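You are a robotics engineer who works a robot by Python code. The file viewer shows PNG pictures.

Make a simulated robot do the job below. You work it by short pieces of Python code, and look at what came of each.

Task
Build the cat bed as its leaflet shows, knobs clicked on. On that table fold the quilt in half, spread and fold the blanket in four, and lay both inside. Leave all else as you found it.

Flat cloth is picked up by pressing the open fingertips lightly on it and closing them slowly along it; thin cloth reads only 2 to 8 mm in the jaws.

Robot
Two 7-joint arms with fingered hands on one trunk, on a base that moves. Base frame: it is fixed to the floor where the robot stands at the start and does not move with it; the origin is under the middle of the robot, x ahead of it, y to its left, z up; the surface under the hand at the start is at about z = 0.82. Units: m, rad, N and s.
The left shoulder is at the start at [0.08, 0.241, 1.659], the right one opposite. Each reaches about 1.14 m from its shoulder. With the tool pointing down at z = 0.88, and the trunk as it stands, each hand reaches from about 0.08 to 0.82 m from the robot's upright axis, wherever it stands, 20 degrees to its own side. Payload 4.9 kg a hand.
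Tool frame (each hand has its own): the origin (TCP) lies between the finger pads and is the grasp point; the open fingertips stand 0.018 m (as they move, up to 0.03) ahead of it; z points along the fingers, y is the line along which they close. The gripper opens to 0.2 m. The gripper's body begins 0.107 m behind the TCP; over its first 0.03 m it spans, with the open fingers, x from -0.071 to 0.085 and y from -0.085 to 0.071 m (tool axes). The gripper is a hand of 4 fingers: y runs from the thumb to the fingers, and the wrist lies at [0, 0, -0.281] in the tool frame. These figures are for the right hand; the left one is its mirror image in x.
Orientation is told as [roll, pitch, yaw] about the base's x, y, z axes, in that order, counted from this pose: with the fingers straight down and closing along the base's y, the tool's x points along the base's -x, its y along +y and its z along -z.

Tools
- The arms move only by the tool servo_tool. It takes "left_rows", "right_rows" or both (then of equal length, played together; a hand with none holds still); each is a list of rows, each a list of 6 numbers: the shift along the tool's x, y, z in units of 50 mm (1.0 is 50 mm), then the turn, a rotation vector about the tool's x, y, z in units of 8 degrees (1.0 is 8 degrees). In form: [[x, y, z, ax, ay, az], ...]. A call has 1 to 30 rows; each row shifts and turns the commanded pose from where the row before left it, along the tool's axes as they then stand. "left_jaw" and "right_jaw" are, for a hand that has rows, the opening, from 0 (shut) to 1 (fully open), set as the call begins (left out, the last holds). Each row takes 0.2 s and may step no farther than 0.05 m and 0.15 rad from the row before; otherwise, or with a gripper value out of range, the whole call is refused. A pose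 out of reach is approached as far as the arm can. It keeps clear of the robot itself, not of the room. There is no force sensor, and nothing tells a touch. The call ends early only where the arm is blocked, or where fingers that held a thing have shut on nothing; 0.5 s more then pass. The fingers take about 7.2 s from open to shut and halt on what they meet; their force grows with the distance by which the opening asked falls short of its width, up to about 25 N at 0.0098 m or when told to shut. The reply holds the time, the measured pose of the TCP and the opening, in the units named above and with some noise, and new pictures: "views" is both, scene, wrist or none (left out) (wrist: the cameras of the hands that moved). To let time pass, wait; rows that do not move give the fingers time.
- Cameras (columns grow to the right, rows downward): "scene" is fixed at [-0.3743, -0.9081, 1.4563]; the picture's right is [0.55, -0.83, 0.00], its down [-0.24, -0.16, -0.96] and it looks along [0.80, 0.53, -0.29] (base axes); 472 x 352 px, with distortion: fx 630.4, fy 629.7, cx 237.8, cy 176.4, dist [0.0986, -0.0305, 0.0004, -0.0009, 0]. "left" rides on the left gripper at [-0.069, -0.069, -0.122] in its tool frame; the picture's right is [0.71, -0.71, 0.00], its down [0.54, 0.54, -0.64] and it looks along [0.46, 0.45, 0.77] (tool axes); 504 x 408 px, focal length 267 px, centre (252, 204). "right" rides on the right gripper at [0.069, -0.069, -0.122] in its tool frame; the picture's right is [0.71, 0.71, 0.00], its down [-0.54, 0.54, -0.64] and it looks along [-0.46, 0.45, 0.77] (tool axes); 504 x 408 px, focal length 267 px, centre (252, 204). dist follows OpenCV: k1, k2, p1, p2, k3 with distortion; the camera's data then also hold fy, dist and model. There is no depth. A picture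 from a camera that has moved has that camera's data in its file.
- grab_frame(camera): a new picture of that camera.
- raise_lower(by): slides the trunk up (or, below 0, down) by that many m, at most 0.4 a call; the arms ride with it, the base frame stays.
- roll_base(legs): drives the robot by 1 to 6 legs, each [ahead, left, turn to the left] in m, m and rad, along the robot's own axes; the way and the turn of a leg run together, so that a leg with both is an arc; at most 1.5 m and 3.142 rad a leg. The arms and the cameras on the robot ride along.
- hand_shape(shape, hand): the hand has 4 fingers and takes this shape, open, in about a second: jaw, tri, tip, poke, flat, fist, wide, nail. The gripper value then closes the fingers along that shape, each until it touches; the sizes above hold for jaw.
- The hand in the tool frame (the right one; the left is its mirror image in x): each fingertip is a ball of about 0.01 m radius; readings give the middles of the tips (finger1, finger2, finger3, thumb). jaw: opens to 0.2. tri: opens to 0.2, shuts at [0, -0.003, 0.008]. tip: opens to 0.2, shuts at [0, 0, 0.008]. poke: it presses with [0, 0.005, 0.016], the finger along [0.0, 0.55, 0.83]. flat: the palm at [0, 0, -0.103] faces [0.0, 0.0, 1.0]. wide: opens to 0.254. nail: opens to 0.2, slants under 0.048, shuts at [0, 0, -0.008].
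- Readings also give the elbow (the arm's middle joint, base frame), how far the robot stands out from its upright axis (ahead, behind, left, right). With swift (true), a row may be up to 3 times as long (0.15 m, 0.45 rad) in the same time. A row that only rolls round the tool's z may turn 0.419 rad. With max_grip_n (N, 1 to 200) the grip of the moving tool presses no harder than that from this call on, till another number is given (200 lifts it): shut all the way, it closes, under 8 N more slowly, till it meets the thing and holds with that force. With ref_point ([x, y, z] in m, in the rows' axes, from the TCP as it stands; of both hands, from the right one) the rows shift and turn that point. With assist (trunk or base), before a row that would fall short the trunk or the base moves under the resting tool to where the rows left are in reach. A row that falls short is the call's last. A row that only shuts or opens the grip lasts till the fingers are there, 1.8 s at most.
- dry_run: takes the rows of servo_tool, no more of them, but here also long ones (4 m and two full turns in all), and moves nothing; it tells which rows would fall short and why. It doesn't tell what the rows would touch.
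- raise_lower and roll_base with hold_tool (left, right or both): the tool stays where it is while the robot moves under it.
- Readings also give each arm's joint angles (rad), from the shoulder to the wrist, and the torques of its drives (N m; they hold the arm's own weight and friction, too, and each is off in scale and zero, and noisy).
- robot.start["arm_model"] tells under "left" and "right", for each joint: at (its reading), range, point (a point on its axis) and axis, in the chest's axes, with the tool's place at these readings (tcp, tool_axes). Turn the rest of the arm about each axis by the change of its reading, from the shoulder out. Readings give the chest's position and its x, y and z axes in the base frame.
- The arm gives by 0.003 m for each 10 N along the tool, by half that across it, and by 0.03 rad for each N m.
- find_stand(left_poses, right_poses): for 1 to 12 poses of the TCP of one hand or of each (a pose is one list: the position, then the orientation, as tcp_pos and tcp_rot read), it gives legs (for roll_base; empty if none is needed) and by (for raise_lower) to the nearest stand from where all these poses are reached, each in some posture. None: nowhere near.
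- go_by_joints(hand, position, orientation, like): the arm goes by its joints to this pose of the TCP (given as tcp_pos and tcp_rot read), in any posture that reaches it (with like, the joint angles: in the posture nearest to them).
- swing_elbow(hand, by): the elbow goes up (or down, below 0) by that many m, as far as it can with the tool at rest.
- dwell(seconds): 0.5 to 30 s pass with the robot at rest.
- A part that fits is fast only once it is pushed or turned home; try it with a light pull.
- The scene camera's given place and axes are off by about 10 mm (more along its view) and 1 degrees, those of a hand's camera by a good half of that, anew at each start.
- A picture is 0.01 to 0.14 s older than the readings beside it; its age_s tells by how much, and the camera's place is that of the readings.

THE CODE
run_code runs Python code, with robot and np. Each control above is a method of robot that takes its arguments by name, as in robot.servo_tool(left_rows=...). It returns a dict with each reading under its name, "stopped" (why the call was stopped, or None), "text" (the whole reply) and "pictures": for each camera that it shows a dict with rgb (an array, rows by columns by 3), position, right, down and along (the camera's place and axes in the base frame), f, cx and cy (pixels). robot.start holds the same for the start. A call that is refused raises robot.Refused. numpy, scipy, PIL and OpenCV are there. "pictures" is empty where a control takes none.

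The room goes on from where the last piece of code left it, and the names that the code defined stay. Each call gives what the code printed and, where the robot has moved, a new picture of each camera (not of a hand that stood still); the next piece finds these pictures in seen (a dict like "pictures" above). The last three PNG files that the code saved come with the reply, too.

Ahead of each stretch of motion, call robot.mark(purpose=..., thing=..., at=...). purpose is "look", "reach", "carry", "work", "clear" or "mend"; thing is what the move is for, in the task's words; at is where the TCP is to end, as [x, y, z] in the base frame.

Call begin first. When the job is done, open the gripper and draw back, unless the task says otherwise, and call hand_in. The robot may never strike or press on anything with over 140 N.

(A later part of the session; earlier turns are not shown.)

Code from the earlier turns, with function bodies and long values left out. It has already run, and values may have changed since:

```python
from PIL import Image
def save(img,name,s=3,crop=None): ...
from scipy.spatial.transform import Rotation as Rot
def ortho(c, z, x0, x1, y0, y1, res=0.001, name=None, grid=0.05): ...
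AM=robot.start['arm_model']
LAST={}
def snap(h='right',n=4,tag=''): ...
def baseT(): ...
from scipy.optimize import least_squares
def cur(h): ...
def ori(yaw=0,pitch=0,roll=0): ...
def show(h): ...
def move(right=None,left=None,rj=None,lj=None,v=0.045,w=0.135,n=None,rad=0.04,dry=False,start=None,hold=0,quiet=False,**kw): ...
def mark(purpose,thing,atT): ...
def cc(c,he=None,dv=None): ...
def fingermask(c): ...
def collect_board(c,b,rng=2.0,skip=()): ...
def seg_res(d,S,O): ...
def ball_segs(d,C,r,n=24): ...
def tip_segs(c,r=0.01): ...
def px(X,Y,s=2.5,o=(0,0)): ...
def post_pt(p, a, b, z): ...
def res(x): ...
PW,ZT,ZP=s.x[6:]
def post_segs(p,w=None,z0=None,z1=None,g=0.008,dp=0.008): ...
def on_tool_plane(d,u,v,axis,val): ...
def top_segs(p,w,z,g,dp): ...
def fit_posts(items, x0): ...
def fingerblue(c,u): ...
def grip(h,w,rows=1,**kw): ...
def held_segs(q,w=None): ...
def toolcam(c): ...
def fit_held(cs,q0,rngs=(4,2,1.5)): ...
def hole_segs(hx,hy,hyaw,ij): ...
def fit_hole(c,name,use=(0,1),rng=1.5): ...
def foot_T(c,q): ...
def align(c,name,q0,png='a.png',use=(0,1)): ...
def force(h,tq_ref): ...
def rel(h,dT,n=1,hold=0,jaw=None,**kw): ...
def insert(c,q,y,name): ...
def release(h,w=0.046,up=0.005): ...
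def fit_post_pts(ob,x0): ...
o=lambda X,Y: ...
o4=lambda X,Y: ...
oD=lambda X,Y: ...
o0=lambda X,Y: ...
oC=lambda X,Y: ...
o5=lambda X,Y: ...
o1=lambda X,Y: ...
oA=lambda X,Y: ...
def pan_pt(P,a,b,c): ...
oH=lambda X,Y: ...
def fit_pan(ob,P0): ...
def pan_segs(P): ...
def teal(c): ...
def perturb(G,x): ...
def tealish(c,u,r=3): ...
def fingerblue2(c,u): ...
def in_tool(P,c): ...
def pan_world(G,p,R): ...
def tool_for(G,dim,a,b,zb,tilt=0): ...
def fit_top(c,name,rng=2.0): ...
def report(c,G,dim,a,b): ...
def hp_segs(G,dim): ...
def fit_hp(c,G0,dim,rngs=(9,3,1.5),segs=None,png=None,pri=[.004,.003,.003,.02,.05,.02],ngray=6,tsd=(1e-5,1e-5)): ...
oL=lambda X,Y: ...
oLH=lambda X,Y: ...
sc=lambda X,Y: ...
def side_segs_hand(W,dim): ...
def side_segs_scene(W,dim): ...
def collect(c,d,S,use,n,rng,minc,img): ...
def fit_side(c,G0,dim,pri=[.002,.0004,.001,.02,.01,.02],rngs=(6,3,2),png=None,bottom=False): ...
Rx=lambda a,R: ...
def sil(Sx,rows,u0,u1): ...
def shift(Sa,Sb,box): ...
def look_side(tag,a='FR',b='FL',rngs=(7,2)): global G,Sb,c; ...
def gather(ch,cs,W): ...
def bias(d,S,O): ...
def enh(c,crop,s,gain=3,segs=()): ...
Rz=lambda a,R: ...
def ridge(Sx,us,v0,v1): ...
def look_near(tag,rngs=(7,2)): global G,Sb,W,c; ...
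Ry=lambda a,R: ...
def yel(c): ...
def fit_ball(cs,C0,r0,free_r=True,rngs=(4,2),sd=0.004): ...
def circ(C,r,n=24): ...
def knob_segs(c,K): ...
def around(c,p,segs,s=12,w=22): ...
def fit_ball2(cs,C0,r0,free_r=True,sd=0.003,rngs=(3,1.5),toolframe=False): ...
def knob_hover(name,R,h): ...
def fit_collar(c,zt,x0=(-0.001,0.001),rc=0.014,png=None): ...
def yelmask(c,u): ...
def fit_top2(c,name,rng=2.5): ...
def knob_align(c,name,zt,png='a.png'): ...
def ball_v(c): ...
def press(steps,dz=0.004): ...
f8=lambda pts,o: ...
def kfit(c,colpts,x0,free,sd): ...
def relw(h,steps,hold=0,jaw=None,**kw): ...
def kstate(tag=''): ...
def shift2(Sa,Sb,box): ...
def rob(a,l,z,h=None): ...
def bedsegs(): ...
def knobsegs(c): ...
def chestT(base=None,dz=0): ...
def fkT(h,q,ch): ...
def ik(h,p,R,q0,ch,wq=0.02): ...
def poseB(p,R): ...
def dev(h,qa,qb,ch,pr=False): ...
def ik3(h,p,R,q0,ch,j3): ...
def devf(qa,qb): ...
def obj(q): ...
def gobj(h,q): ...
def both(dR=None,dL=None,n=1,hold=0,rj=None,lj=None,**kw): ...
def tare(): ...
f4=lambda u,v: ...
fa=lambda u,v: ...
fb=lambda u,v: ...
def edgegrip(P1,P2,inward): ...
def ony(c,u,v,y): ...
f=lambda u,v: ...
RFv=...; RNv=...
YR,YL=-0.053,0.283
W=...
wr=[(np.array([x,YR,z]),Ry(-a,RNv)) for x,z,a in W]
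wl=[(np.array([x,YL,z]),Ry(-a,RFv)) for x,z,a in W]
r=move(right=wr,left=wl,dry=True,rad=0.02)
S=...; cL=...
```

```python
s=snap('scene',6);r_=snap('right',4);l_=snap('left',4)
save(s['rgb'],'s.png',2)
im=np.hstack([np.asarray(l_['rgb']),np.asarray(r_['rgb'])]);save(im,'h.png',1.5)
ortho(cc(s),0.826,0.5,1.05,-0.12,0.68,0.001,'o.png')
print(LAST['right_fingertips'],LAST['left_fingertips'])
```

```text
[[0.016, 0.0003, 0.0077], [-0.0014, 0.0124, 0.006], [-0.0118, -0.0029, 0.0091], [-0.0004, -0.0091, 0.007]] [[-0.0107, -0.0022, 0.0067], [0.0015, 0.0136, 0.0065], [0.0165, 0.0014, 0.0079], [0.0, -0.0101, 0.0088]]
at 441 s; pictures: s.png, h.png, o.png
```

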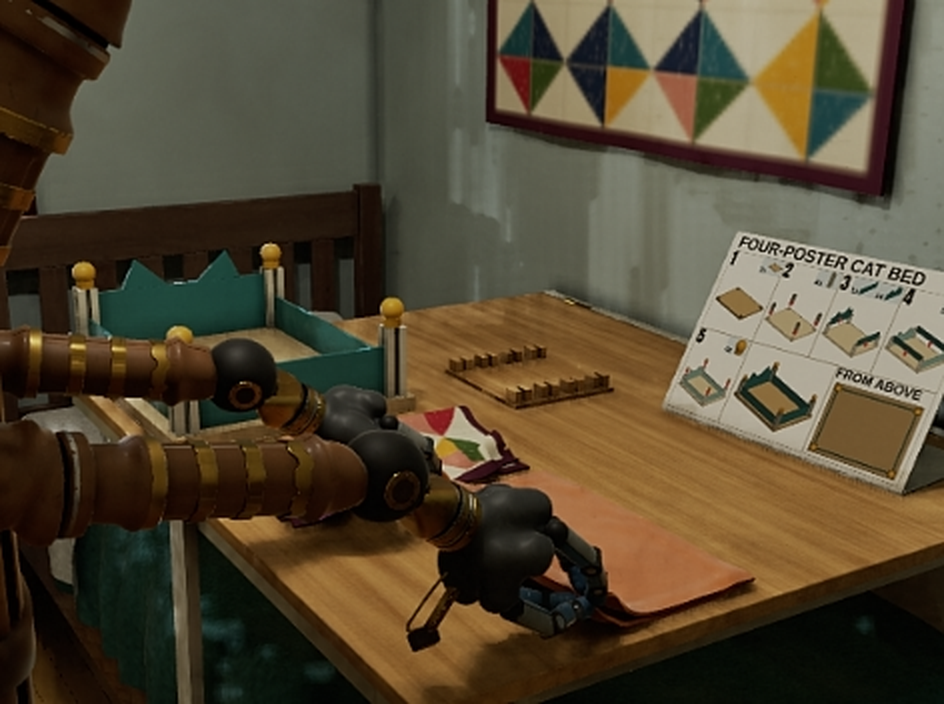

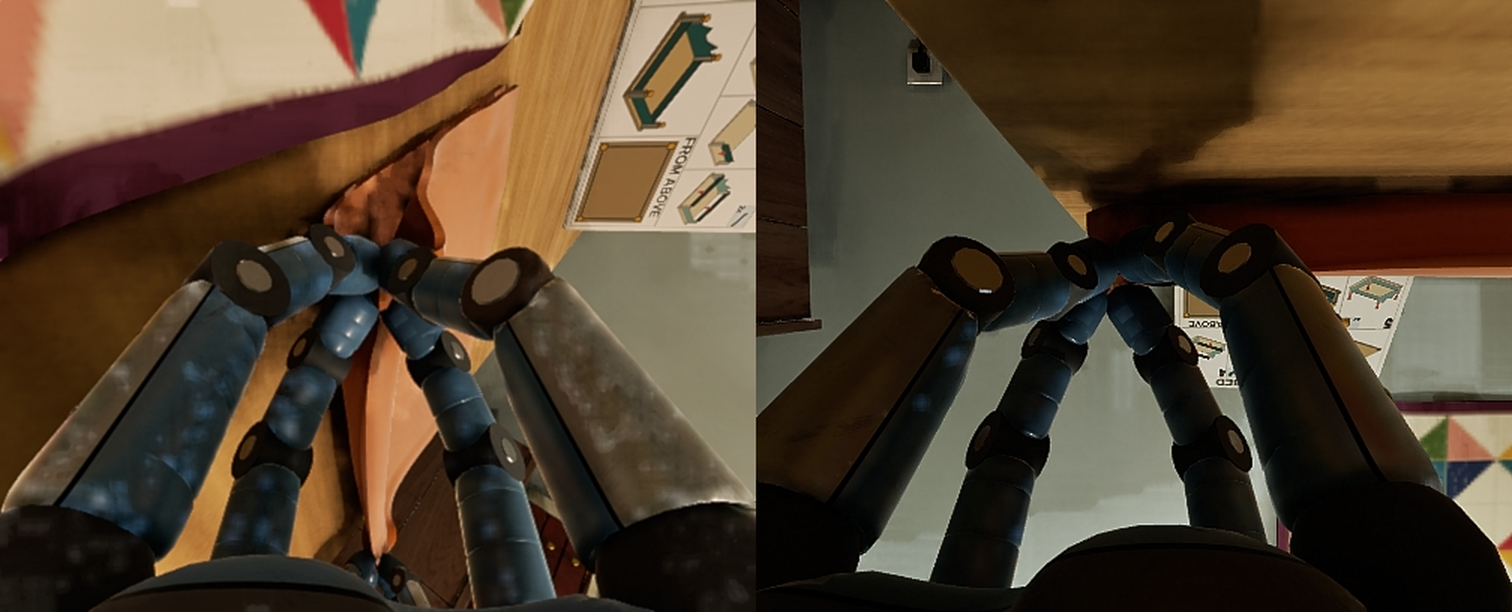

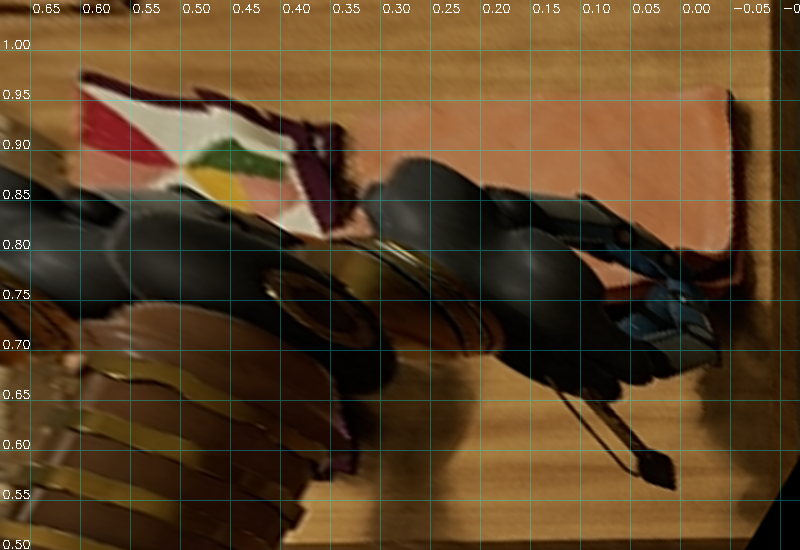

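```python
for h in('right','left'):
    c=cc(snap(h,1));print(h,'cam',c['position'].round(3),c['along'].round(2))
pR,RR=cur('right');pL,RL=cur('left')
R2n=ori(-45,0,0);R2f=ori(45,0,0)
wayR=[(pR+[-0.035,0,0.03],RR),(np.array([0.68,0.0,0.98]),Ry(-20,RNv)),(np.array([0.68,0.09,1.02]),R2n)]
wayL=[(pL+[-0.035,0,0.03],RL),(np.array([0.76,0.30,1.0]),Ry(-20,ori(110,0,0))),(np.array([0.98,0.18,1.02]),R2f)]
r=move(right=wayR,left=wayL,dry=True)
print({k:v for k,v in r.items() if k not in('text','pictures')})
for j in robot.start['arm_model']['right']['joints'] if 'joints' in robot.start['arm_model']['right'] else []: print(j['range'])
```

```text
right cam [ 0.559 -0.044  0.868] [1.   0.   0.04]
left cam [0.62  0.379 0.944] [ 0.61 -0.64 -0.47]
17 rows: every row is in reach
left fingertips at the last pose, as now bent (base frame): [[0.983, -0.22, 1.012], [0.966, -0.209, 1.012], [0.955, -0.227, 1.011], [0.975, -0.231, 1.01]]
right fingertips at the last pose, as now bent (base frame): [[0.653, -0.171, 1.011], [0.671, -0.183, 1.013], [0.661, -0.197, 1.01], [0.651, -0.189, 1.012]]
{'stopped': None, 'every row is in reach': '', 'left fingertips at the last pose, as now bent (base frame)': [[0.983, -0.22, 1.012], [0.966, -0.209, 1.012], [0.955, -0.227, 1.011], [0.975, -0.231, 1.01]], 'right fingertips at the last pose, as now bent (base frame)': [[0.653, -0.171, 1.011], [0.671, -0.183, 1.013], [0.661, -0.197, 1.01], [0.651, -0.189, 1.012]]}
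at 441 s; pictures: scene
```

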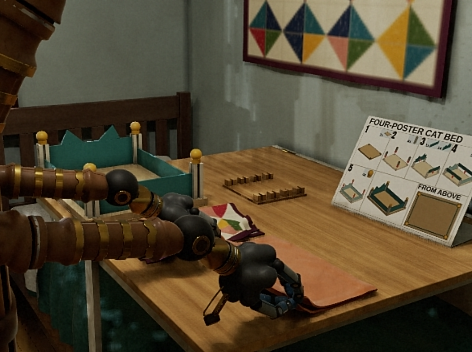

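```python
mark('clear','blanket',pR+[-0.035,0,0.03])
both([-0.004,0,0.0],[-0.004,0,0.0],n=4,hold=3,rj=0.04,lj=0.04)
pR,RR=cur('right');pL,RL=cur('left')
r=move(right=[(pR+[-0.035,0,0.02],RR),(np.array([0.665,-0.02,0.96]),Ry(-25,RNv))],left=[(pL+[-0.035,0,0.02],RL),(np.array([0.69,0.29,0.96]),Ry(-25,ori(125,0,0)))],rj=0.06,lj=0.06,v=0.03)
s=snap('scene',6);r_=snap('right',4);l_=snap('left',4)
save(s['rgb'],'s.png',2)
im=np.hstack([np.asarray(l_['rgb']),np.asarray(r_['rgb'])]);save(im,'h.png',1.5)
ortho(cc(s),0.826,0.5,1.05,-0.12,0.68,0.001,'o.png');
```

```text
right [ 0.7111 -0.0524  0.8706] w 0.0402 F [ 72.2 -11.9 -51.6] tipz [0.0083 0.0073 0.0087 0.008 ]
left [0.712  0.2824 0.8702] w 0.0398 F [ 74.9  -3.3 -49.5] tipz [0.0083 0.0081 0.0079 0.0088]
right T [ 0.6652 -0.0202  0.9596] rpy [ 18.36 -17.61 -47.36] w 0.0601 q [0.126, -0.483, -0.271, 2.334, -0.162, -1.424, -0.719] elb [ 0.14 -0.06  1.13]
   rows 7 err mm [ 0.2 -0.2 -0.4] deg [-0.09 -0.23  0.49] t 445.0
left T [0.6908 0.2905 0.9595] rpy [-20.55  13.85 122.63] w 0.0597 q [-0.099, -0.368, -0.195, 2.274, -0.182, -1.494, -2.285] elb [0.18 0.4  1.11]
   rows 7 err mm [ 0.8  0.5 -0.5] deg [-0.04  0.39  0.15] t 445.0
at 445 s; pictures: scene, right, left, s.png, h.png, o.png
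```

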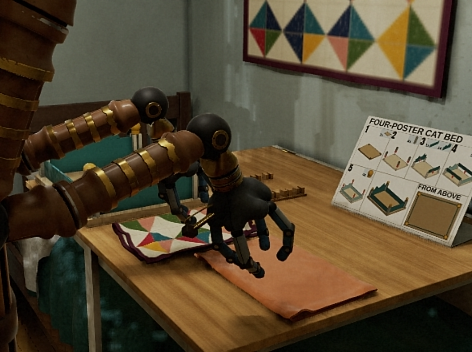

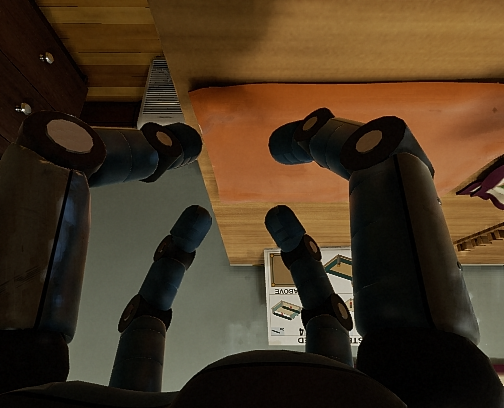

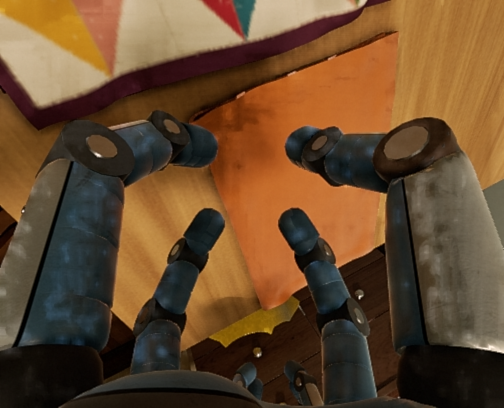

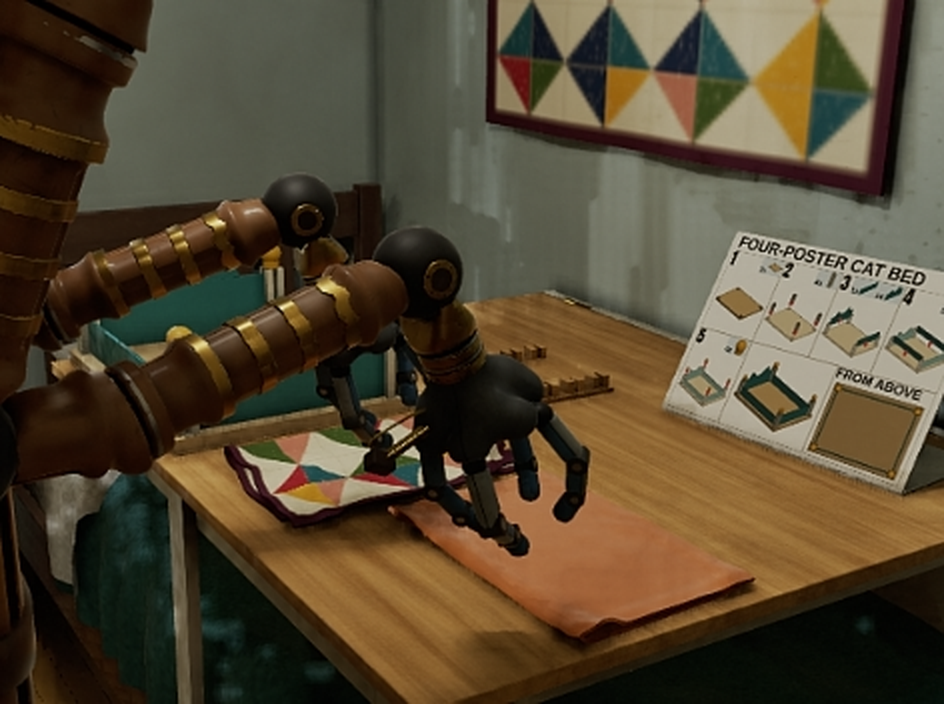

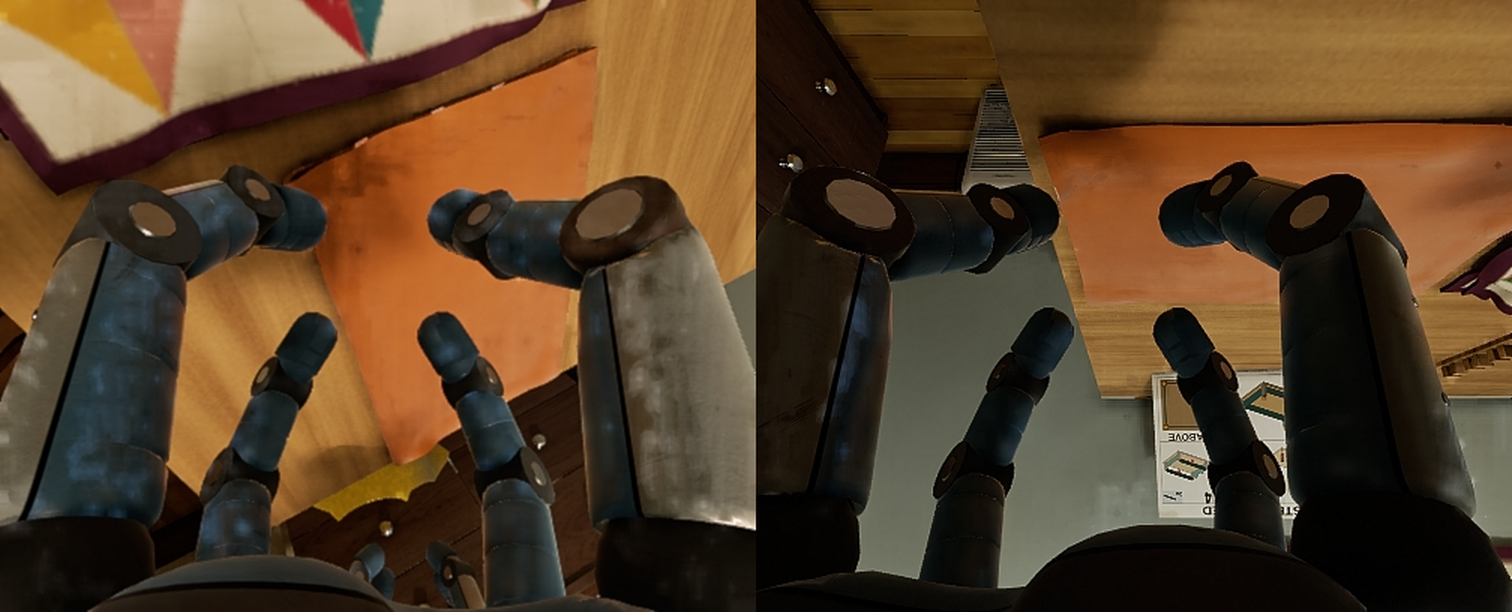

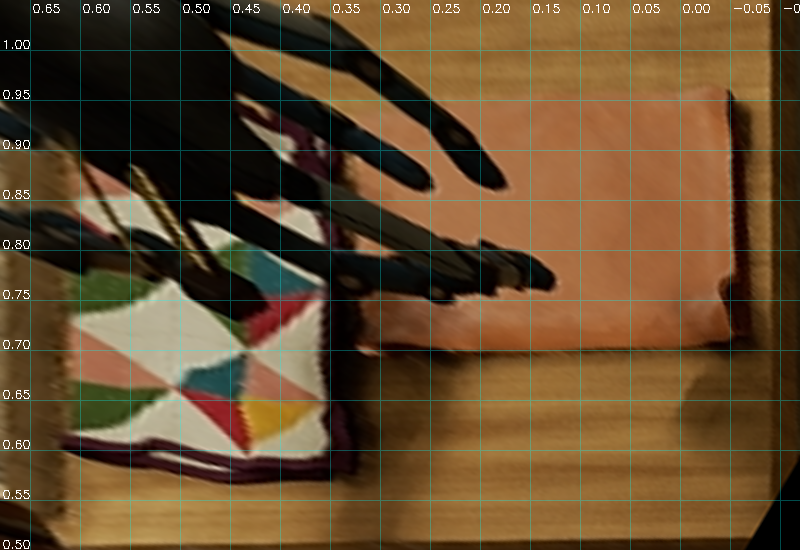

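```python
print(np.array(AM['right']['range']).round(2).tolist());print(np.array(AM['left']['range']).round(2).tolist())
a=ortho(cc(l_),0.827,0.62,1.02,-0.12,0.40,0.001);b=ortho(cc(r_),0.827,0.62,1.02,-0.12,0.40,0.001)
Image.fromarray(np.hstack([a,b])).resize((1560,600)).save('o.png')
ch=chestT();print(ch[0],baseT())
qR=np.array(LAST['right_joint angles']) if 'right_joint angles' in LAST else None
print([k for k in LAST])
```

```text
[[-1.87, 1.87], [-1.15, 2.16], [-2.57, 2.57], [0.03, 2.57], [-2.86, 2.86], [-2.01, 2.01], [-3.0, 3.0]]
[[-1.87, 1.87], [-1.15, 2.16], [-2.57, 2.57], [0.03, 2.57], [-2.86, 2.86], [-2.01, 2.01], [-3.0, 3.0]]
[0.22926987 0.15100138 1.5486    ] (np.float64(0.23068709687628502), np.float64(0.15150284926294771), np.float64(0.03791351768857637))
['stopped', 'text', 't', 'left_tcp_pos', 'left_tcp_rot', 'left_gripper_width', 'left_shape', 'left_fingertips', 'left_joint angles', 'left_joint torques', 'left_elbow', 'right_tcp_pos', 'right_tcp_rot', 'right_gripper_width', 'right_shape', 'right_fingertips', 'right_joint angles', 'right_joint torques', 'right_elbow', 'trunk travel left (down, up)', 'robot x, y, heading', 'stands out', 'chest position', 'chest axes', 'arm_model', "right joints allow a turn about the tool's z of", "left joints allow a turn about the tool's z of"]
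at 445 s; pictures: o.png
```

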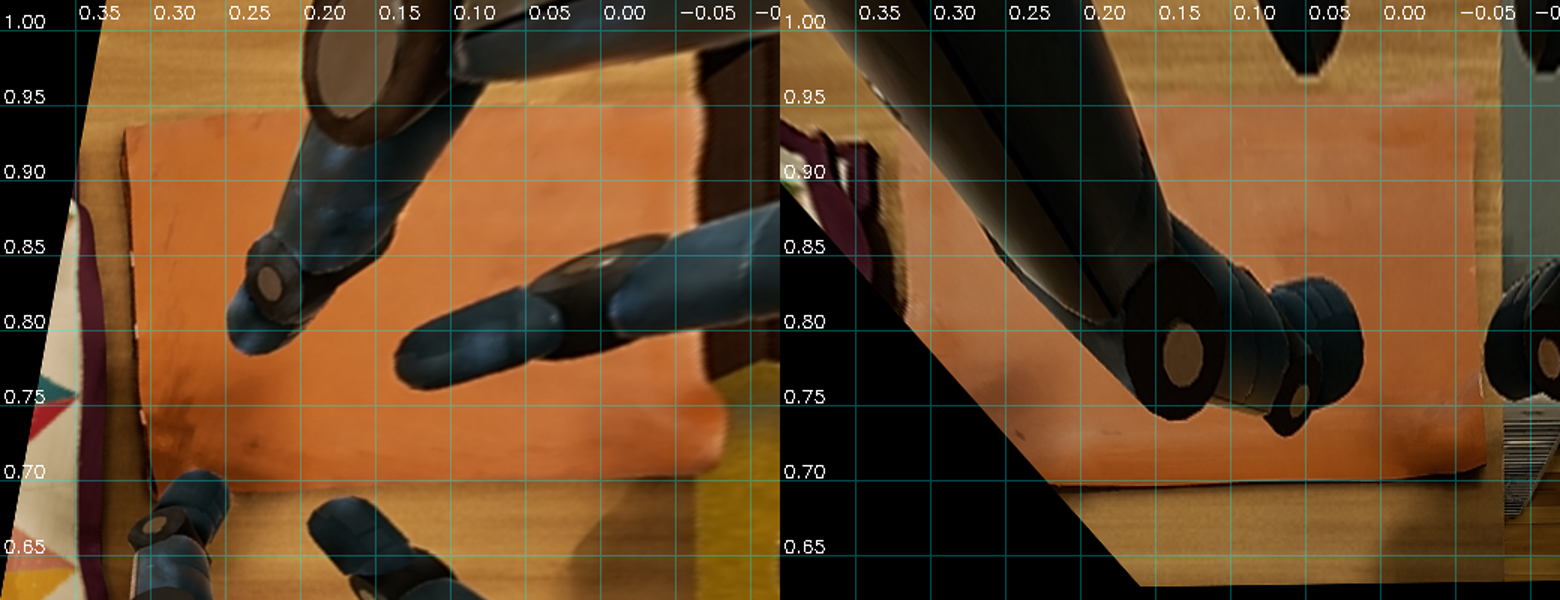

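```python
Cn=np.array([0.699,0.1155]);Cf=np.array([0.947,0.130]);e=(Cf-Cn)/np.linalg.norm(Cf-Cn);ey=np.array([-e[1],e[0]]);sp=0.066
gN=edgegrip(Cn+e*0.028+ey*sp/2,Cn+e*0.028-ey*sp/2,e);gF=edgegrip(Cf-e*0.033+ey*sp/2,Cf-e*0.033-ey*sp/2,-e);print(gN,gF)
aN=gN[2];R2n=ori(aN-45,0,0);R2f=ori(aN+45,0,0)
ch=chestT();bx,by,_=baseT()
qR0=np.array(LAST['right_joint angles']);qL0=np.array(LAST['left_joint angles'])
for j3 in(-0.6,-0.9,-1.2,-1.5,-1.8):
    q,er=ik3('right',np.r_[gN[0],0.96],R2n,qR0,ch,j3);print('R',j3,q.round(2),round(er,3),fkT('right',q,ch)[2][3].round(2),dev('right',qR0,q,ch))
for j3 in(-0.6,-0.9,-1.2,-1.5,-1.8):
    q,er=ik3('left',np.r_[gF[0],0.96],R2f,qL0,ch,j3);print('L',j3,q.round(2),round(er,3),fkT('left',q,ch)[2][3].round(2),dev('left',qL0,q,ch))
```

```text
(array([0.69400852, 0.11520816]), np.float64(0.07333809511662429), np.float64(3.3461454133013584)) (array([0.947, 0.13 ]), np.float64(0.07333809511662426), np.float64(-176.65385458669866))
R -0.6 [ 0.14 -0.02 -0.6   2.04 -0.01 -2.   -0.39] 0.03 [ 0.34 -0.06  1.1 ] (np.float64(0.012), np.float64(-0.011), np.float64(0.202))
R -0.9 [ 0.45 -0.03 -0.9   2.04 -0.02 -2.   -0.4 ] 0.029 [ 0.34 -0.05  1.1 ] (np.float64(0.006), np.float64(-0.005), np.float64(0.185))
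R -1.2 [ 0.77 -0.06 -1.2   2.04 -0.05 -2.   -0.43] 0.027 [ 0.33 -0.04  1.1 ] (np.float64(0.013), np.float64(-0.002), np.float64(0.167))
R -1.5 [ 1.17 -0.2  -1.5   2.02 -0.22 -2.   -0.61] 0.029 [0.32 0.02 1.11] (np.float64(0.011), np.float64(-0.007), np.float64(0.126))
R -1.8 [ 1.27  0.09 -1.8   2.04  0.1  -2.   -0.27] 0.021 [ 0.36 -0.1   1.1 ] (np.float64(0.083), np.float64(0.0), np.float64(0.157))
L -0.6 [-0.06  0.66 -0.68  1.21  0.35 -1.76 -2.99] 0.434 [0.61 0.36 1.21] (np.float64(0.073), np.float64(-0.036), np.float64(0.247))
L -0.9 [ 0.08  0.73 -0.94  1.22  0.54 -1.7  -2.99] 0.216 [0.63 0.4  1.23] (np.float64(0.104), np.float64(-0.017), np.float64(0.245))
L -1.2 [ 0.18  0.85 -1.2   1.21  0.77 -1.6  -2.99] 0.0 [0.66 0.43 1.26] (np.float64(0.151), np.float64(-0.004), np.float64(0.245))
L -1.5 [ 0.23  1.02 -1.5   1.21  1.02 -1.45 -2.87] 0.0 [0.7  0.45 1.31] (np.float64(0.222), np.float64(0.0), np.float64(0.243))
L -1.8 [ 0.21  1.22 -1.8   1.21  1.3  -1.25 -2.78] 0.0 [0.73 0.45 1.38] (np.float64(0.313), np.float64(-0.002), np.float64(0.242))
at 445 s; pictures: none, as the robot has not moved
```

```python
def iks(h,p,R,q0,ch,sw):
    "posture with the elbow swivelled outward by sw degrees from straight down"
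    lo,hi=np.array(AM[h]['range']).T;S=fkT(h,q0,ch)[2][1];W=p-R[:,2]*0.281;u=(W-S)/np.linalg.norm(W-S)
    d=np.array([0,0,-1.]);d=d-u*(u@d);d/=np.linalg.norm(d);o=np.cross(u,d);o*=np.sign(o@ch[1][:,1])*(1 if h=='left' else -1)
    tgt=np.cos(np.radians(sw))*d+np.sin(np.radians(sw))*o
    def f(q):
        t,Rt,pts=fkT(h,q,ch);E=pts[3]-S;E=E-u*(u@E);E/=np.linalg.norm(E)+1e-9
        return np.r_[(t-p)*10,Rot.from_matrix(Rt@R.T).as_rotvec()*2,(E-tgt)*1.0,(q-q0)*.004]
    s=least_squares(f,np.clip(q0,lo+.02,hi-.02),bounds=(lo+.01,hi-.01));return s.x,np.linalg.norm(s.fun[:6])
for sw in(30,45,60,75,90):
    q,er=iks('right',np.r_[gN[0],0.95],R2n,np.array([.4,.4,-1.3,2,.4,-1.6,-.2]),ch,sw);print('R',sw,q.round(2),round(er,3),fkT('right',q,ch)[2][3].round(2),dev('right',qR0,q,ch))
for yw in (45,135):
  for sw in(15,30,45,60,75):
    q,er=iks('left',np.r_[gF[0],0.97],ori(aN+yw,0,0),np.array([.2,.85,-1.2,1.2,.8,-1.6,-2.9+(yw-45)/57.3]),ch,sw);print('L',yw,sw,q.round(2),round(er,3),fkT('left',q,ch)[2][3].round(2),dev('left',qL0,q,ch))
```

```text
R 30 [ 0.99  0.42 -1.77  2.01  0.43 -1.89  0.1 ] 0.0 [ 0.44 -0.2   1.14] (np.float64(0.155), np.float64(0.0), np.float64(0.179))
R 45 [ 0.89  0.62 -1.83  2.01  0.62 -1.77  0.3 ] 0.0 [ 0.5  -0.25  1.18] (np.float64(0.208), np.float64(0.0), np.float64(0.186))
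R 60 [ 0.8   0.83 -1.91  2.01  0.77 -1.63  0.48] 0.0 [ 0.57 -0.28  1.24] (np.float64(0.263), np.float64(0.0), np.float64(0.193))
R 75 [ 0.7   1.03 -2.01  2.01  0.89 -1.46  0.63] 0.0 [ 0.62 -0.29  1.3 ] (np.float64(0.32), np.float64(-0.0), np.float64(0.194))
R 90 [ 0.59  1.21 -2.11  2.01  0.99 -1.27  0.77] 0.0 [ 0.68 -0.27  1.37] (np.float64(0.375), np.float64(0.0), np.float64(0.195))
L 45 15 [ 0.06  0.68 -0.87  1.28  0.44 -1.73 -2.99] 0.265 [0.62 0.39 1.21] (np.float64(0.088), np.float64(-0.017), np.float64(0.245))
L 45 30 [ 0.13  0.75 -1.01  1.27  0.57 -1.69 -2.99] 0.146 [0.64 0.41 1.23] (np.float64(0.11), np.float64(-0.009), np.float64(0.245))
L 45 45 [ 0.18  0.83 -1.15  1.24  0.72 -1.64 -2.99] 0.025 [0.66 0.43 1.25] (np.float64(0.139), np.float64(-0.004), np.float64(0.245))
L 45 60 [ 0.23  0.96 -1.38  1.23  0.92 -1.53 -2.91] 0.0 [0.68 0.45 1.29] (np.float64(0.189), np.float64(0.0), np.float64(0.244))
L 45 75 [ 0.24  1.1  -1.6   1.23  1.12 -1.4  -2.83] 0.0 [0.71 0.46 1.34] (np.float64(0.248), np.float64(0.0), np.float64(0.243))
L 135 15 [-0.15  0.61 -0.45  1.23  0.25 -1.79 -1.72] 0.0 [0.6  0.34 1.2 ] (np.float64(0.059), np.float64(-0.043), np.float64(0.25))
L 135 30 [ 0.05  0.7  -0.82  1.23  0.49 -1.73 -1.58] 0.0 [0.62 0.39 1.22] (np.float64(0.09), np.float64(-0.023), np.float64(0.246))
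L 135 45 [ 0.17  0.82 -1.12  1.23  0.71 -1.65 -1.45] 0.0 [0.65 0.42 1.25] (np.float64(0.135), np.float64(-0.005), np.float64(0.245))
L 135 60 [ 0.23  0.96 -1.38  1.23  0.92 -1.53 -1.34] 0.0 [0.68 0.45 1.29] (np.float64(0.189), np.float64(0.0), np.float64(0.244))
L 135 75 [ 0.24  1.1  -1.6   1.23  1.12 -1.4  -1.26] 0.0 [0.71 0.46 1.34] (np.float64(0.248), np.float64(0.0), np.float64(0.243))
at 445 s; pictures: none, as the robot has not moved
```

```python
R2f=ori(aN+135,0,0)
qLp,_=iks('left',np.r_[gF[0]+[0.01,0.0],0.94],R2f,np.array([.2,.85,-1.2,1.2,.8,-1.6,-1.4]),ch,50);print(qLp.round(2),dev('left',qL0,qLp,ch,True))
qRp,_=iks('right',np.r_[gN[0],0.93],R2n,np.array([.9,.5,-1.8,2,.5,-1.8,.2]),ch,38);print(qRp.round(2),dev('right',qR0,qRp,ch,True))
```

```text
[0.7  0.3  0.96] [ 0.41 -0.01 -0.91] elb [0.19 0.41 1.11] 0.26
   [0.73 0.23 0.95] [ 0.39 -0.13 -0.91] elb [0.24 0.4  1.1 ] 0.24
   [0.76 0.16 0.95] [ 0.35 -0.23 -0.91] elb [0.3  0.39 1.1 ] 0.25
   [0.78 0.1  0.95] [ 0.3  -0.3  -0.91] elb [0.35 0.38 1.1 ] 0.26
   [0.8  0.06 0.95] [ 0.24 -0.34 -0.91] elb [0.4  0.38 1.1 ] 0.29
   [0.82 0.03 0.95] [ 0.18 -0.34 -0.92] elb [0.45 0.38 1.12] 0.32
   [0.84 0.02 0.95] [ 0.13 -0.31 -0.94] elb [0.5  0.38 1.14] 0.36
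   [0.86 0.02 0.94] [ 0.08 -0.26 -0.96] elb [0.55 0.39 1.16] 0.4
   [0.89 0.04 0.94] [ 0.05 -0.18 -0.98] elb [0.59 0.4  1.19] 0.44
   [0.92 0.08 0.93] [ 0.02 -0.1  -1.  ] elb [0.63 0.41 1.22] 0.47
   [0.96 0.13 0.94] [-0. -0. -1.] elb [0.66 0.42 1.26] 0.51
[ 0.15  0.85 -1.2   1.13  0.77 -1.55 -1.45] (np.float64(0.161), np.float64(-0.006), np.float64(0.245))
   [ 0.67 -0.01  0.96] [ 0.42 -0.01 -0.91] elb [ 0.14 -0.05  1.14] 0.22
   [0.71 0.06 0.98] [ 0.45  0.12 -0.89] elb [ 0.19 -0.03  1.12] 0.19
   [0.74 0.12 1.01] [ 0.45  0.23 -0.86] elb [ 0.23 -0.03  1.11] 0.18
   [0.76 0.17 1.03] [ 0.44  0.31 -0.84] elb [ 0.28 -0.03  1.1 ] 0.19
   [0.78 0.2  1.05] [ 0.41  0.37 -0.83] elb [ 0.32 -0.05  1.1 ] 0.21
   [0.78 0.23 1.06] [ 0.37  0.39 -0.84] elb [ 0.36 -0.06  1.1 ] 0.25
   [0.77 0.24 1.05] [ 0.32  0.38 -0.87] elb [ 0.39 -0.09  1.11] 0.29
   [0.76 0.24 1.04] [ 0.25  0.33 -0.91] elb [ 0.42 -0.12  1.11] 0.33
   [0.75 0.21 1.01] [ 0.18  0.25 -0.95] elb [ 0.44 -0.15  1.13] 0.37
   [0.72 0.17 0.97] [ 0.09  0.14 -0.99] elb [ 0.46 -0.19  1.14] 0.41
   [0.69 0.12 0.93] [-0. -0. -1.] elb [ 0.47 -0.23  1.16] 0.45
[ 0.96  0.52 -1.83  1.98  0.52 -1.79  0.2 ] (np.float64(0.193), np.float64(0.0), np.float64(0.182))
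at 445 s; pictures: none, as the robot has not moved
```

```python
def pathpts(h,qa,qb,ch):
    return [fkT(h,qa+(qb-qa)*s,ch) for s in np.linspace(0,1,15)]
def segd(A,B):
    a=np.linspace(A[0],A[1],12);b=np.linspace(B[0],B[1],12);return np.linalg.norm(a[:,None]-b[None],axis=2).min()
def handd(x,y): return segd((x[0],x[0]-x[1][:,2]*.28),(y[0],y[0]-y[1][:,2]*.28))
qLp,_=iks('left',np.array([0.97,0.25,0.97]),R2f,np.array([.2,.85,-1.2,1.2,.8,-1.6,-1.4]),ch,45);print(qLp.round(2),dev('left',qL0,qLp,ch))
qRp,_=iks('right',np.array([0.68,0.05,0.95]),R2n,np.array([.9,.5,-1.8,2,.5,-1.8,.2]),ch,25);print(qRp.round(2),dev('right',qR0,qRp,ch))
print(min(handd(x,fkT('right',qR0,ch)) for x in pathpts('left',qL0,qLp,ch)),min(handd(x,fkT('left',qLp,ch)) for x in pathpts('right',qR0,qRp,ch)))
print([x[0].round(2).tolist() for x in pathpts('left',qL0,qLp,ch)[::2]]);print([x[0].round(2).tolist() for x in pathpts('right',qR0,qRp,ch)[::2]])
```

```text
[ 0.39  0.8  -1.16  1.3   0.71 -1.67 -1.6 ] (np.float64(0.17), np.float64(-0.002), np.float64(0.243))
[ 1.39  0.36 -1.98  2.1   0.35 -1.92 -0.1 ] (np.float64(0.19), np.float64(0.0), np.float64(0.169))
0.19799384870830394 0.2034730928933246
[[0.7, 0.3, 0.96], [0.75, 0.22, 0.95], [0.79, 0.15, 0.96], [0.83, 0.11, 0.97], [0.86, 0.1, 0.97], [0.9, 0.12, 0.97], [0.93, 0.17, 0.97], [0.97, 0.25, 0.97]]
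[[0.67, -0.01, 0.96], [0.72, 0.07, 0.99], [0.76, 0.12, 1.03], [0.78, 0.15, 1.06], [0.79, 0.16, 1.06], [0.77, 0.15, 1.04], [0.74, 0.11, 1.0], [0.68, 0.05, 0.95]]
at 445 s; pictures: none, as the robot has not moved
```

```python
for pLw in([0.97,0.30,0.97],[0.99,0.33,0.97]):
  for swl in (30,40):
    qLp,_=iks('left',np.array(pLw),R2f,np.array([.2,.85,-1.2,1.2,.8,-1.6,-1.4]),ch,swl);print('L',pLw,swl,qLp.round(2),dev('left',qL0,qLp,ch),round(min(handd(x,fkT('right',qR0,ch)) for x in pathpts('left',qL0,qLp,ch)),3))
for pRw in([0.68,0.05,0.95],[0.69,0.10,0.95]):
  for tl in(0,-12):
    for swr in(20,30):
        qRp,_=iks('right',np.array(pRw),Ry(tl,R2n),np.array([.9,.5,-1.8,2,.5,-1.8,.2]),ch,swr);print('R',pRw,tl,swr,qRp.round(2),dev('right',qR0,qRp,ch),round(min(handd(x,fkT('left',qLp,ch)) for x in pathpts('right',qR0,qRp,ch)),3))
```

```text
L [0.97, 0.3, 0.97] 30 [ 0.37  0.65 -0.87  1.34  0.49 -1.77 -1.8 ] (np.float64(0.122), np.float64(-0.014), np.float64(0.243)) 0.245
L [0.97, 0.3, 0.97] 40 [ 0.46  0.74 -1.08  1.34  0.64 -1.71 -1.7 ] (np.float64(0.16), np.float64(-0.004), np.float64(0.243)) 0.222
L [0.99, 0.33, 0.97] 30 [ 0.37  0.68 -0.84  1.28  0.49 -1.75 -1.86] (np.float64(0.127), np.float64(-0.019), np.float64(0.244)) 0.254
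L [0.99, 0.33, 0.97] 40 [ 0.46  0.76 -1.05  1.28  0.64 -1.69 -1.77] (np.float64(0.164), np.float64(-0.006), np.float64(0.243)) 0.231
R [0.68, 0.05, 0.95] 0 20 [ 1.49  0.29 -2.03  2.1   0.29 -1.95 -0.18] (np.float64(0.178), np.float64(-0.0), np.float64(0.165)) 0.273
R [0.68, 0.05, 0.95] 0 30 [ 1.32  0.43 -1.96  2.1   0.42 -1.89 -0.02] (np.float64(0.205), np.float64(0.0), np.float64(0.172)) 0.253
R [0.68, 0.05, 0.95] -12 20 [ 1.78  0.35 -2.38  2.2   0.12 -1.76 -0.15] (np.float64(0.228), np.float64(0.0), np.float64(0.159)) 0.252
R [0.68, 0.05, 0.95] -12 30 [ 1.53  0.47 -2.24  2.2   0.22 -1.73  0.01] (np.float64(0.244), np.float64(0.0), np.float64(0.168)) 0.237
R [0.69, 0.1, 0.95] 0 20 [ 1.17  0.28 -1.82  2.04  0.3  -1.94 -0.08] (np.float64(0.136), np.float64(0.0), np.float64(0.171)) 0.273
R [0.69, 0.1, 0.95] 0 30 [ 1.07  0.42 -1.82  2.04  0.43 -1.89  0.07] (np.float64(0.168), np.float64(0.0), np.float64(0.178)) 0.251
R [0.69, 0.1, 0.95] -12 20 [ 1.49  0.32 -2.2   2.14  0.12 -1.78 -0.05] (np.float64(0.185), np.float64(0.0), np.float64(0.164)) 0.244
R [0.69, 0.1, 0.95] -12 30 [ 1.27  0.44 -2.09  2.14  0.22 -1.76  0.11] (np.float64(0.203), np.float64(0.0), np.float64(0.173)) 0.231
at 445 s; pictures: none, as the robot has not moved
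```

```python
qLp,_=iks('left',np.array([0.97,0.29,0.97]),R2f,np.array([.2,.85,-1.2,1.2,.8,-1.6,-1.4]),ch,36)
qRp,_=iks('right',np.array([0.69,0.11,0.94]),R2n,np.array([.9,.5,-1.8,2,.5,-1.8,.2]),ch,32)
mark('reach','blanket',np.r_[gF[0],0.845])
gobj('left',qLp)
mark('reach','blanket',np.r_[gN[0],0.845])
gobj('right',qRp)
wR=[(np.r_[gN[0],0.895],R2n)];wL=[(np.r_[gF[0]+[0.005,0.03],0.93],R2f),(np.r_[gF[0],0.895],R2f)]
r=move(right=wR,left=wL,dry=True)
if 'every row' in r['text']:
    move(right=wR,left=wL,rj=gN[1],lj=gF[1],v=0.035)
r_=snap('right',4);l_=snap('left',4)
a=ortho(cc(l_),0.826,0.62,1.02,-0.12,0.40,0.001);b=ortho(cc(r_),0.826,0.62,1.02,-0.12,0.40,0.001)
Image.fromarray(np.hstack([a,b])).resize((1560,600)).save('o.png')
```

```text
None 450.3
left T [0.9693 0.2892 0.9694] rpy [ -0.1   -0.01 138.25] w 0.0597 q [0.415, 0.696, -0.983, 1.328, 0.567, -1.73, -1.758] elb [0.6  0.48 1.22]
None 454.3
right T [0.6937 0.1102 0.9401] rpy [ -0.08  -0.13 -41.41] w 0.0601 q [0.963, 0.428, -1.775, 1.988, 0.433, -1.868, 0.117] elb [ 0.44 -0.21  1.13]
6 rows: every row is in reach
left fingertips at the last pose, as now bent (base frame): [[0.905, -0.219, 0.887], [0.886, -0.272, 0.888], [0.938, -0.29, 0.888], [0.958, -0.238, 0.887]]
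right fingertips at the last pose, as now bent (base frame): [[0.665, -0.131, 0.887], [0.718, -0.151, 0.887], [0.698, -0.204, 0.886], [0.645, -0.185, 0.887]]
right T [0.6938 0.1154 0.8947] rpy [  0.15   0.12 -41.75] w 0.0729 q [0.99, 0.414, -1.833, 1.895, 0.405, -1.761, 0.106] elb [ 0.43 -0.21  1.13]
   rows 7 err mm [-0.2  0.2 -0.3] deg [ 0.19 -0.   -0.1 ] t 456.7
left T [0.9479 0.1297 0.8952] rpy [ -0.1   -0.06 138.23] w 0.0729 q [0.087, 0.71, -0.96, 1.08, 0.56, -1.543, -1.58] elb [0.62 0.39 1.22]
   rows 7 err mm [ 0.9 -0.3  0.2] deg [ 0.12 -0.02 -0.12] t 456.7
at 457 s; pictures: scene, right, left, o.png
```

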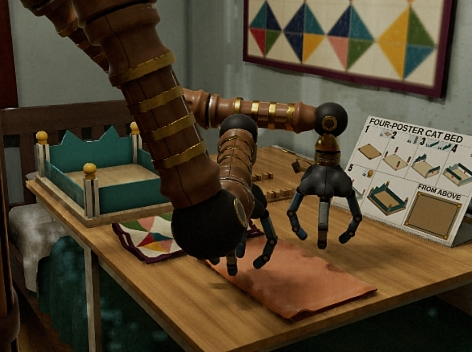

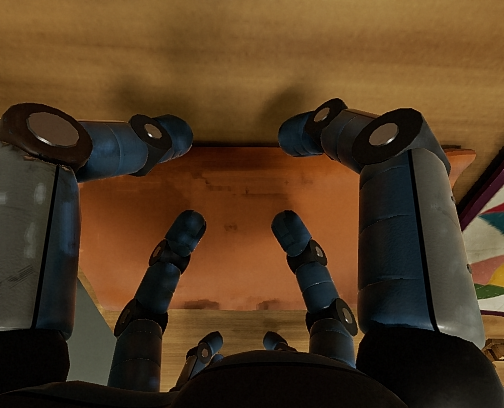

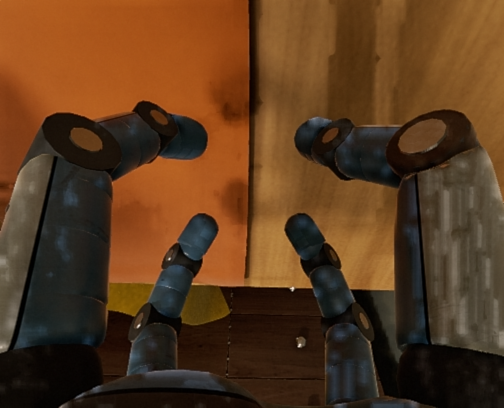

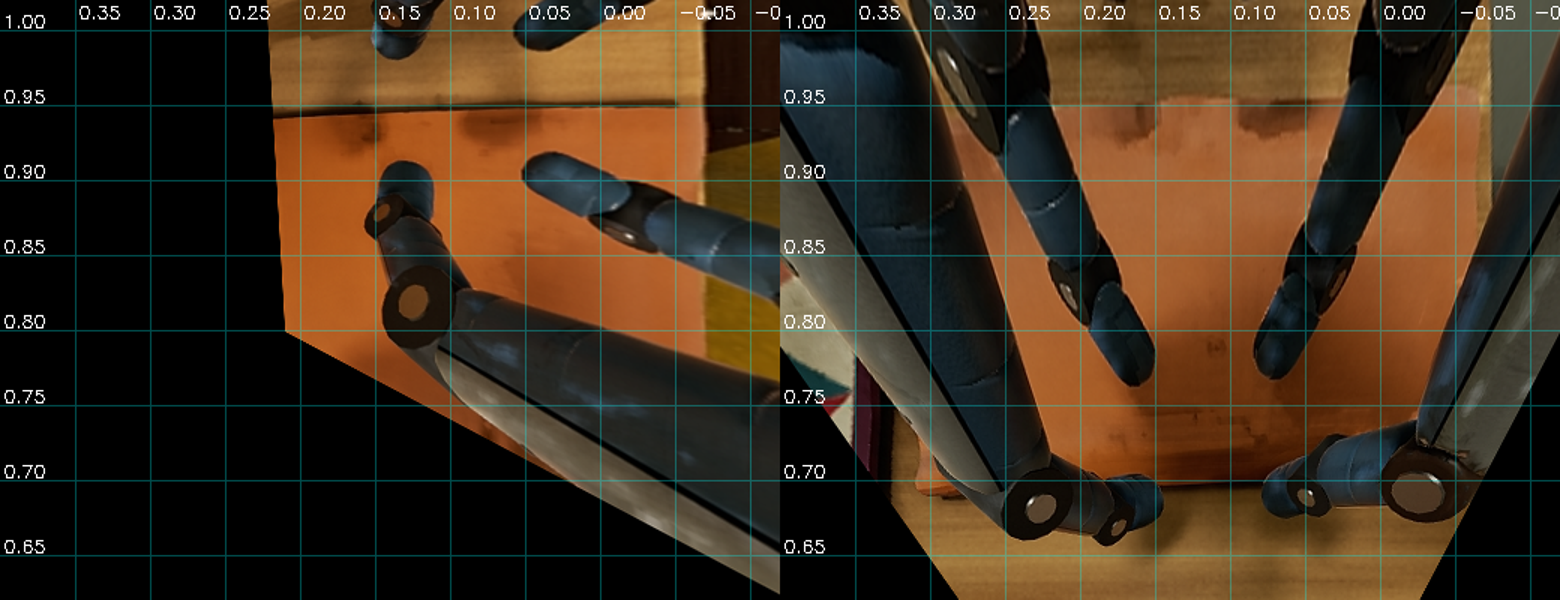

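```python
move(right=[(np.array([0.694,0.118,0.852]),R2n)],left=[(np.array([0.942,0.130,0.852]),R2f)],v=0.022)
tare()
zR=cur('right')[0][2];zL=cur('left')[0][2]
both([0,0,0.8445-zR],[0,0,0.8445-zL],n=2)
both([0,0,-0.003],[0,0,-0.003],n=1);
```

```text
right T [0.6943 0.1179 0.8518] rpy [ -0.13   0.26 -41.76] w 0.0729 q [0.991, 0.401, -1.862, 1.798, 0.387, -1.669, 0.093] elb [ 0.43 -0.21  1.13]
   rows 2 err mm [ 0.3 -0.1 -0.2] deg [ 0.08  0.28 -0.1 ] t 457.6
left T [0.942  0.1305 0.8526] rpy [ -0.07  -0.12 138.25] w 0.0729 q [0.059, 0.693, -0.96, 0.988, 0.552, -1.452, -1.599] elb [0.61 0.38 1.21]
   rows 2 err mm [0.  0.5 0.6] deg [ 0.13  0.04 -0.1 ] t 457.6
right [0.694  0.118  0.8457] w 0.0729 F [0.2 0.4 6.3] tipz [0.0075 0.0081 0.0084 0.0083]
left [0.9419 0.1303 0.8449] w 0.0729 F [-1.3 -0.3  1.4] tipz [0.0077 0.0076 0.0073 0.0086]
right [0.694  0.118  0.8439] w 0.0733 F [-0.5 -1.4  8.4] tipz [0.0075 0.0081 0.0084 0.0083]
left [0.9414 0.1297 0.8437] w 0.0725 F [-1.9  0.1  7.3] tipz [0.0078 0.0076 0.0073 0.0086]
at 459 s; pictures: scene, right, left
```

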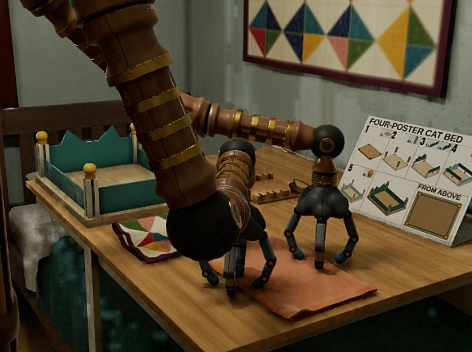

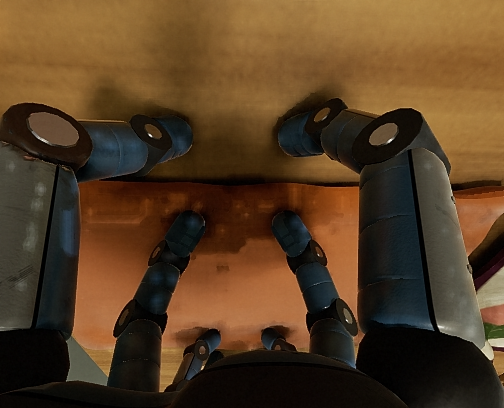

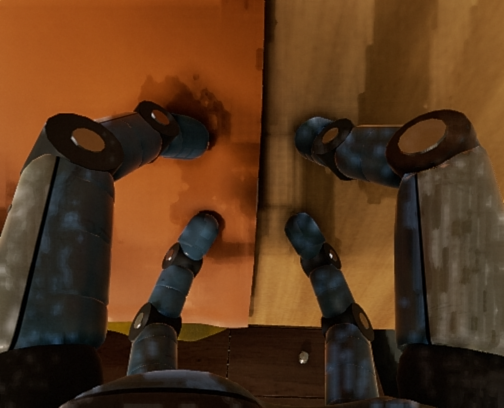

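```python
pR,_=cur('right');pL,_=cur('left');e3=np.r_[e,0]
r=move(right=[(pR+e3*0.021,None)],left=[(pL-e3*0.021,None)],dry=True)
if 'every row' in r['text']:
    mark('work','blanket',pR+e3*0.021)
    both(e3*0.021,-e3*0.021,10,hold=3,rj=0,lj=0)
s=snap('scene',4);save(s['rgb'],'s.png',4,(170,170,410,340))
```

```text
1 rows: every row is in reach
left fingertips at the last pose, as now bent (base frame): [[0.877, -0.204, 0.833], [0.855, -0.265, 0.833], [0.916, -0.287, 0.833], [0.938, -0.226, 0.833]]
right fingertips at the last pose, as now bent (base frame): [[0.683, -0.131, 0.833], [0.744, -0.153, 0.833], [0.722, -0.214, 0.833], [0.661, -0.192, 0.833]]
right [0.7152 0.1191 0.8436] w 0.002 F [-0.6  0.9  8.1] tipz [0.0102 0.0075 0.0069 0.0083]
left [0.9201 0.1284 0.8437] w 0.0094 F [ 1.1 -0.6  8.6] tipz [0.0067 0.0072 0.0091 0.0078]
at 462 s; pictures: scene, right, left, s.png
```

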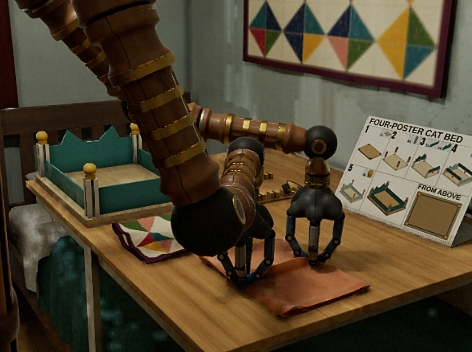

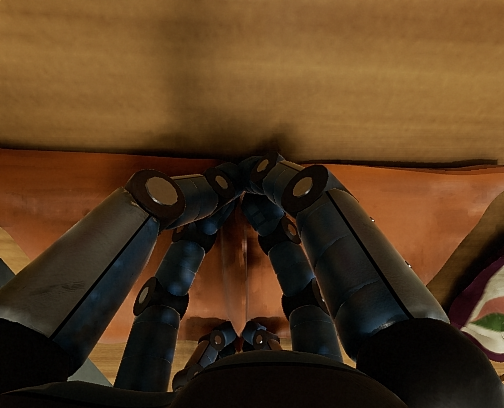

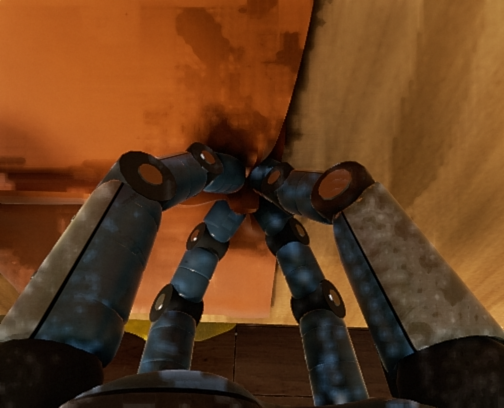

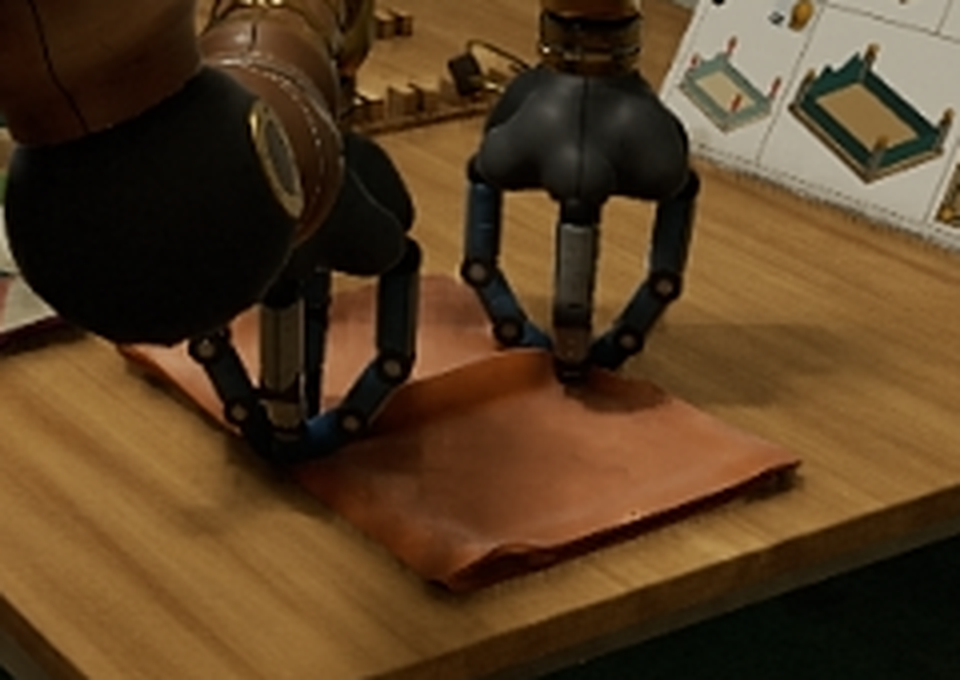

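```python
pR,_=cur('right');pL,_=cur('left')
wR=[(np.r_[pR[:2],0.96],R2n)];wL=[(np.r_[pL[:2],0.96],R2f)]
r=move(right=wR,left=wL,dry=True)
if 'every row' in r['text']:
    mark('work','blanket',np.r_[pR[:2],1.03]);move(right=wR,left=wL,v=0.018)
s=snap('scene',4);save(s['rgb'],'s.png',4,(170,150,410,340))
```

```text
4 rows: every row is in reach
left fingertips at the last pose, as now bent (base frame): [[0.888, -0.231, 0.952], [0.88, -0.254, 0.951], [0.9, -0.258, 0.949], [0.907, -0.241, 0.95]]
right fingertips at the last pose, as now bent (base frame): [[0.699, -0.162, 0.948], [0.718, -0.165, 0.951], [0.705, -0.184, 0.954], [0.698, -0.174, 0.95]]
right T [0.7153 0.1195 0.958 ] rpy [ -0.04   0.22 -41.74] w 0.0016 q [0.831, 0.433, -1.623, 1.96, 0.459, -1.901, 0.115] elb [ 0.46 -0.2   1.14]
   rows 9 err mm [ 0.3  0.3 -2. ] deg [ 0.12  0.19 -0.09] t 465.1
left T [0.92   0.1283 0.9577] rpy [ -0.53   0.12 138.25] w 0.0094 q [0.166, 0.675, -0.983, 1.33, 0.543, -1.717, -1.508] elb [0.61 0.41 1.21]
   rows 9 err mm [-0.1 -0.2 -2.3] deg [ 0.32 -0.44 -0.09] t 465.1
at 465 s; pictures: scene, right, left, s.png
```

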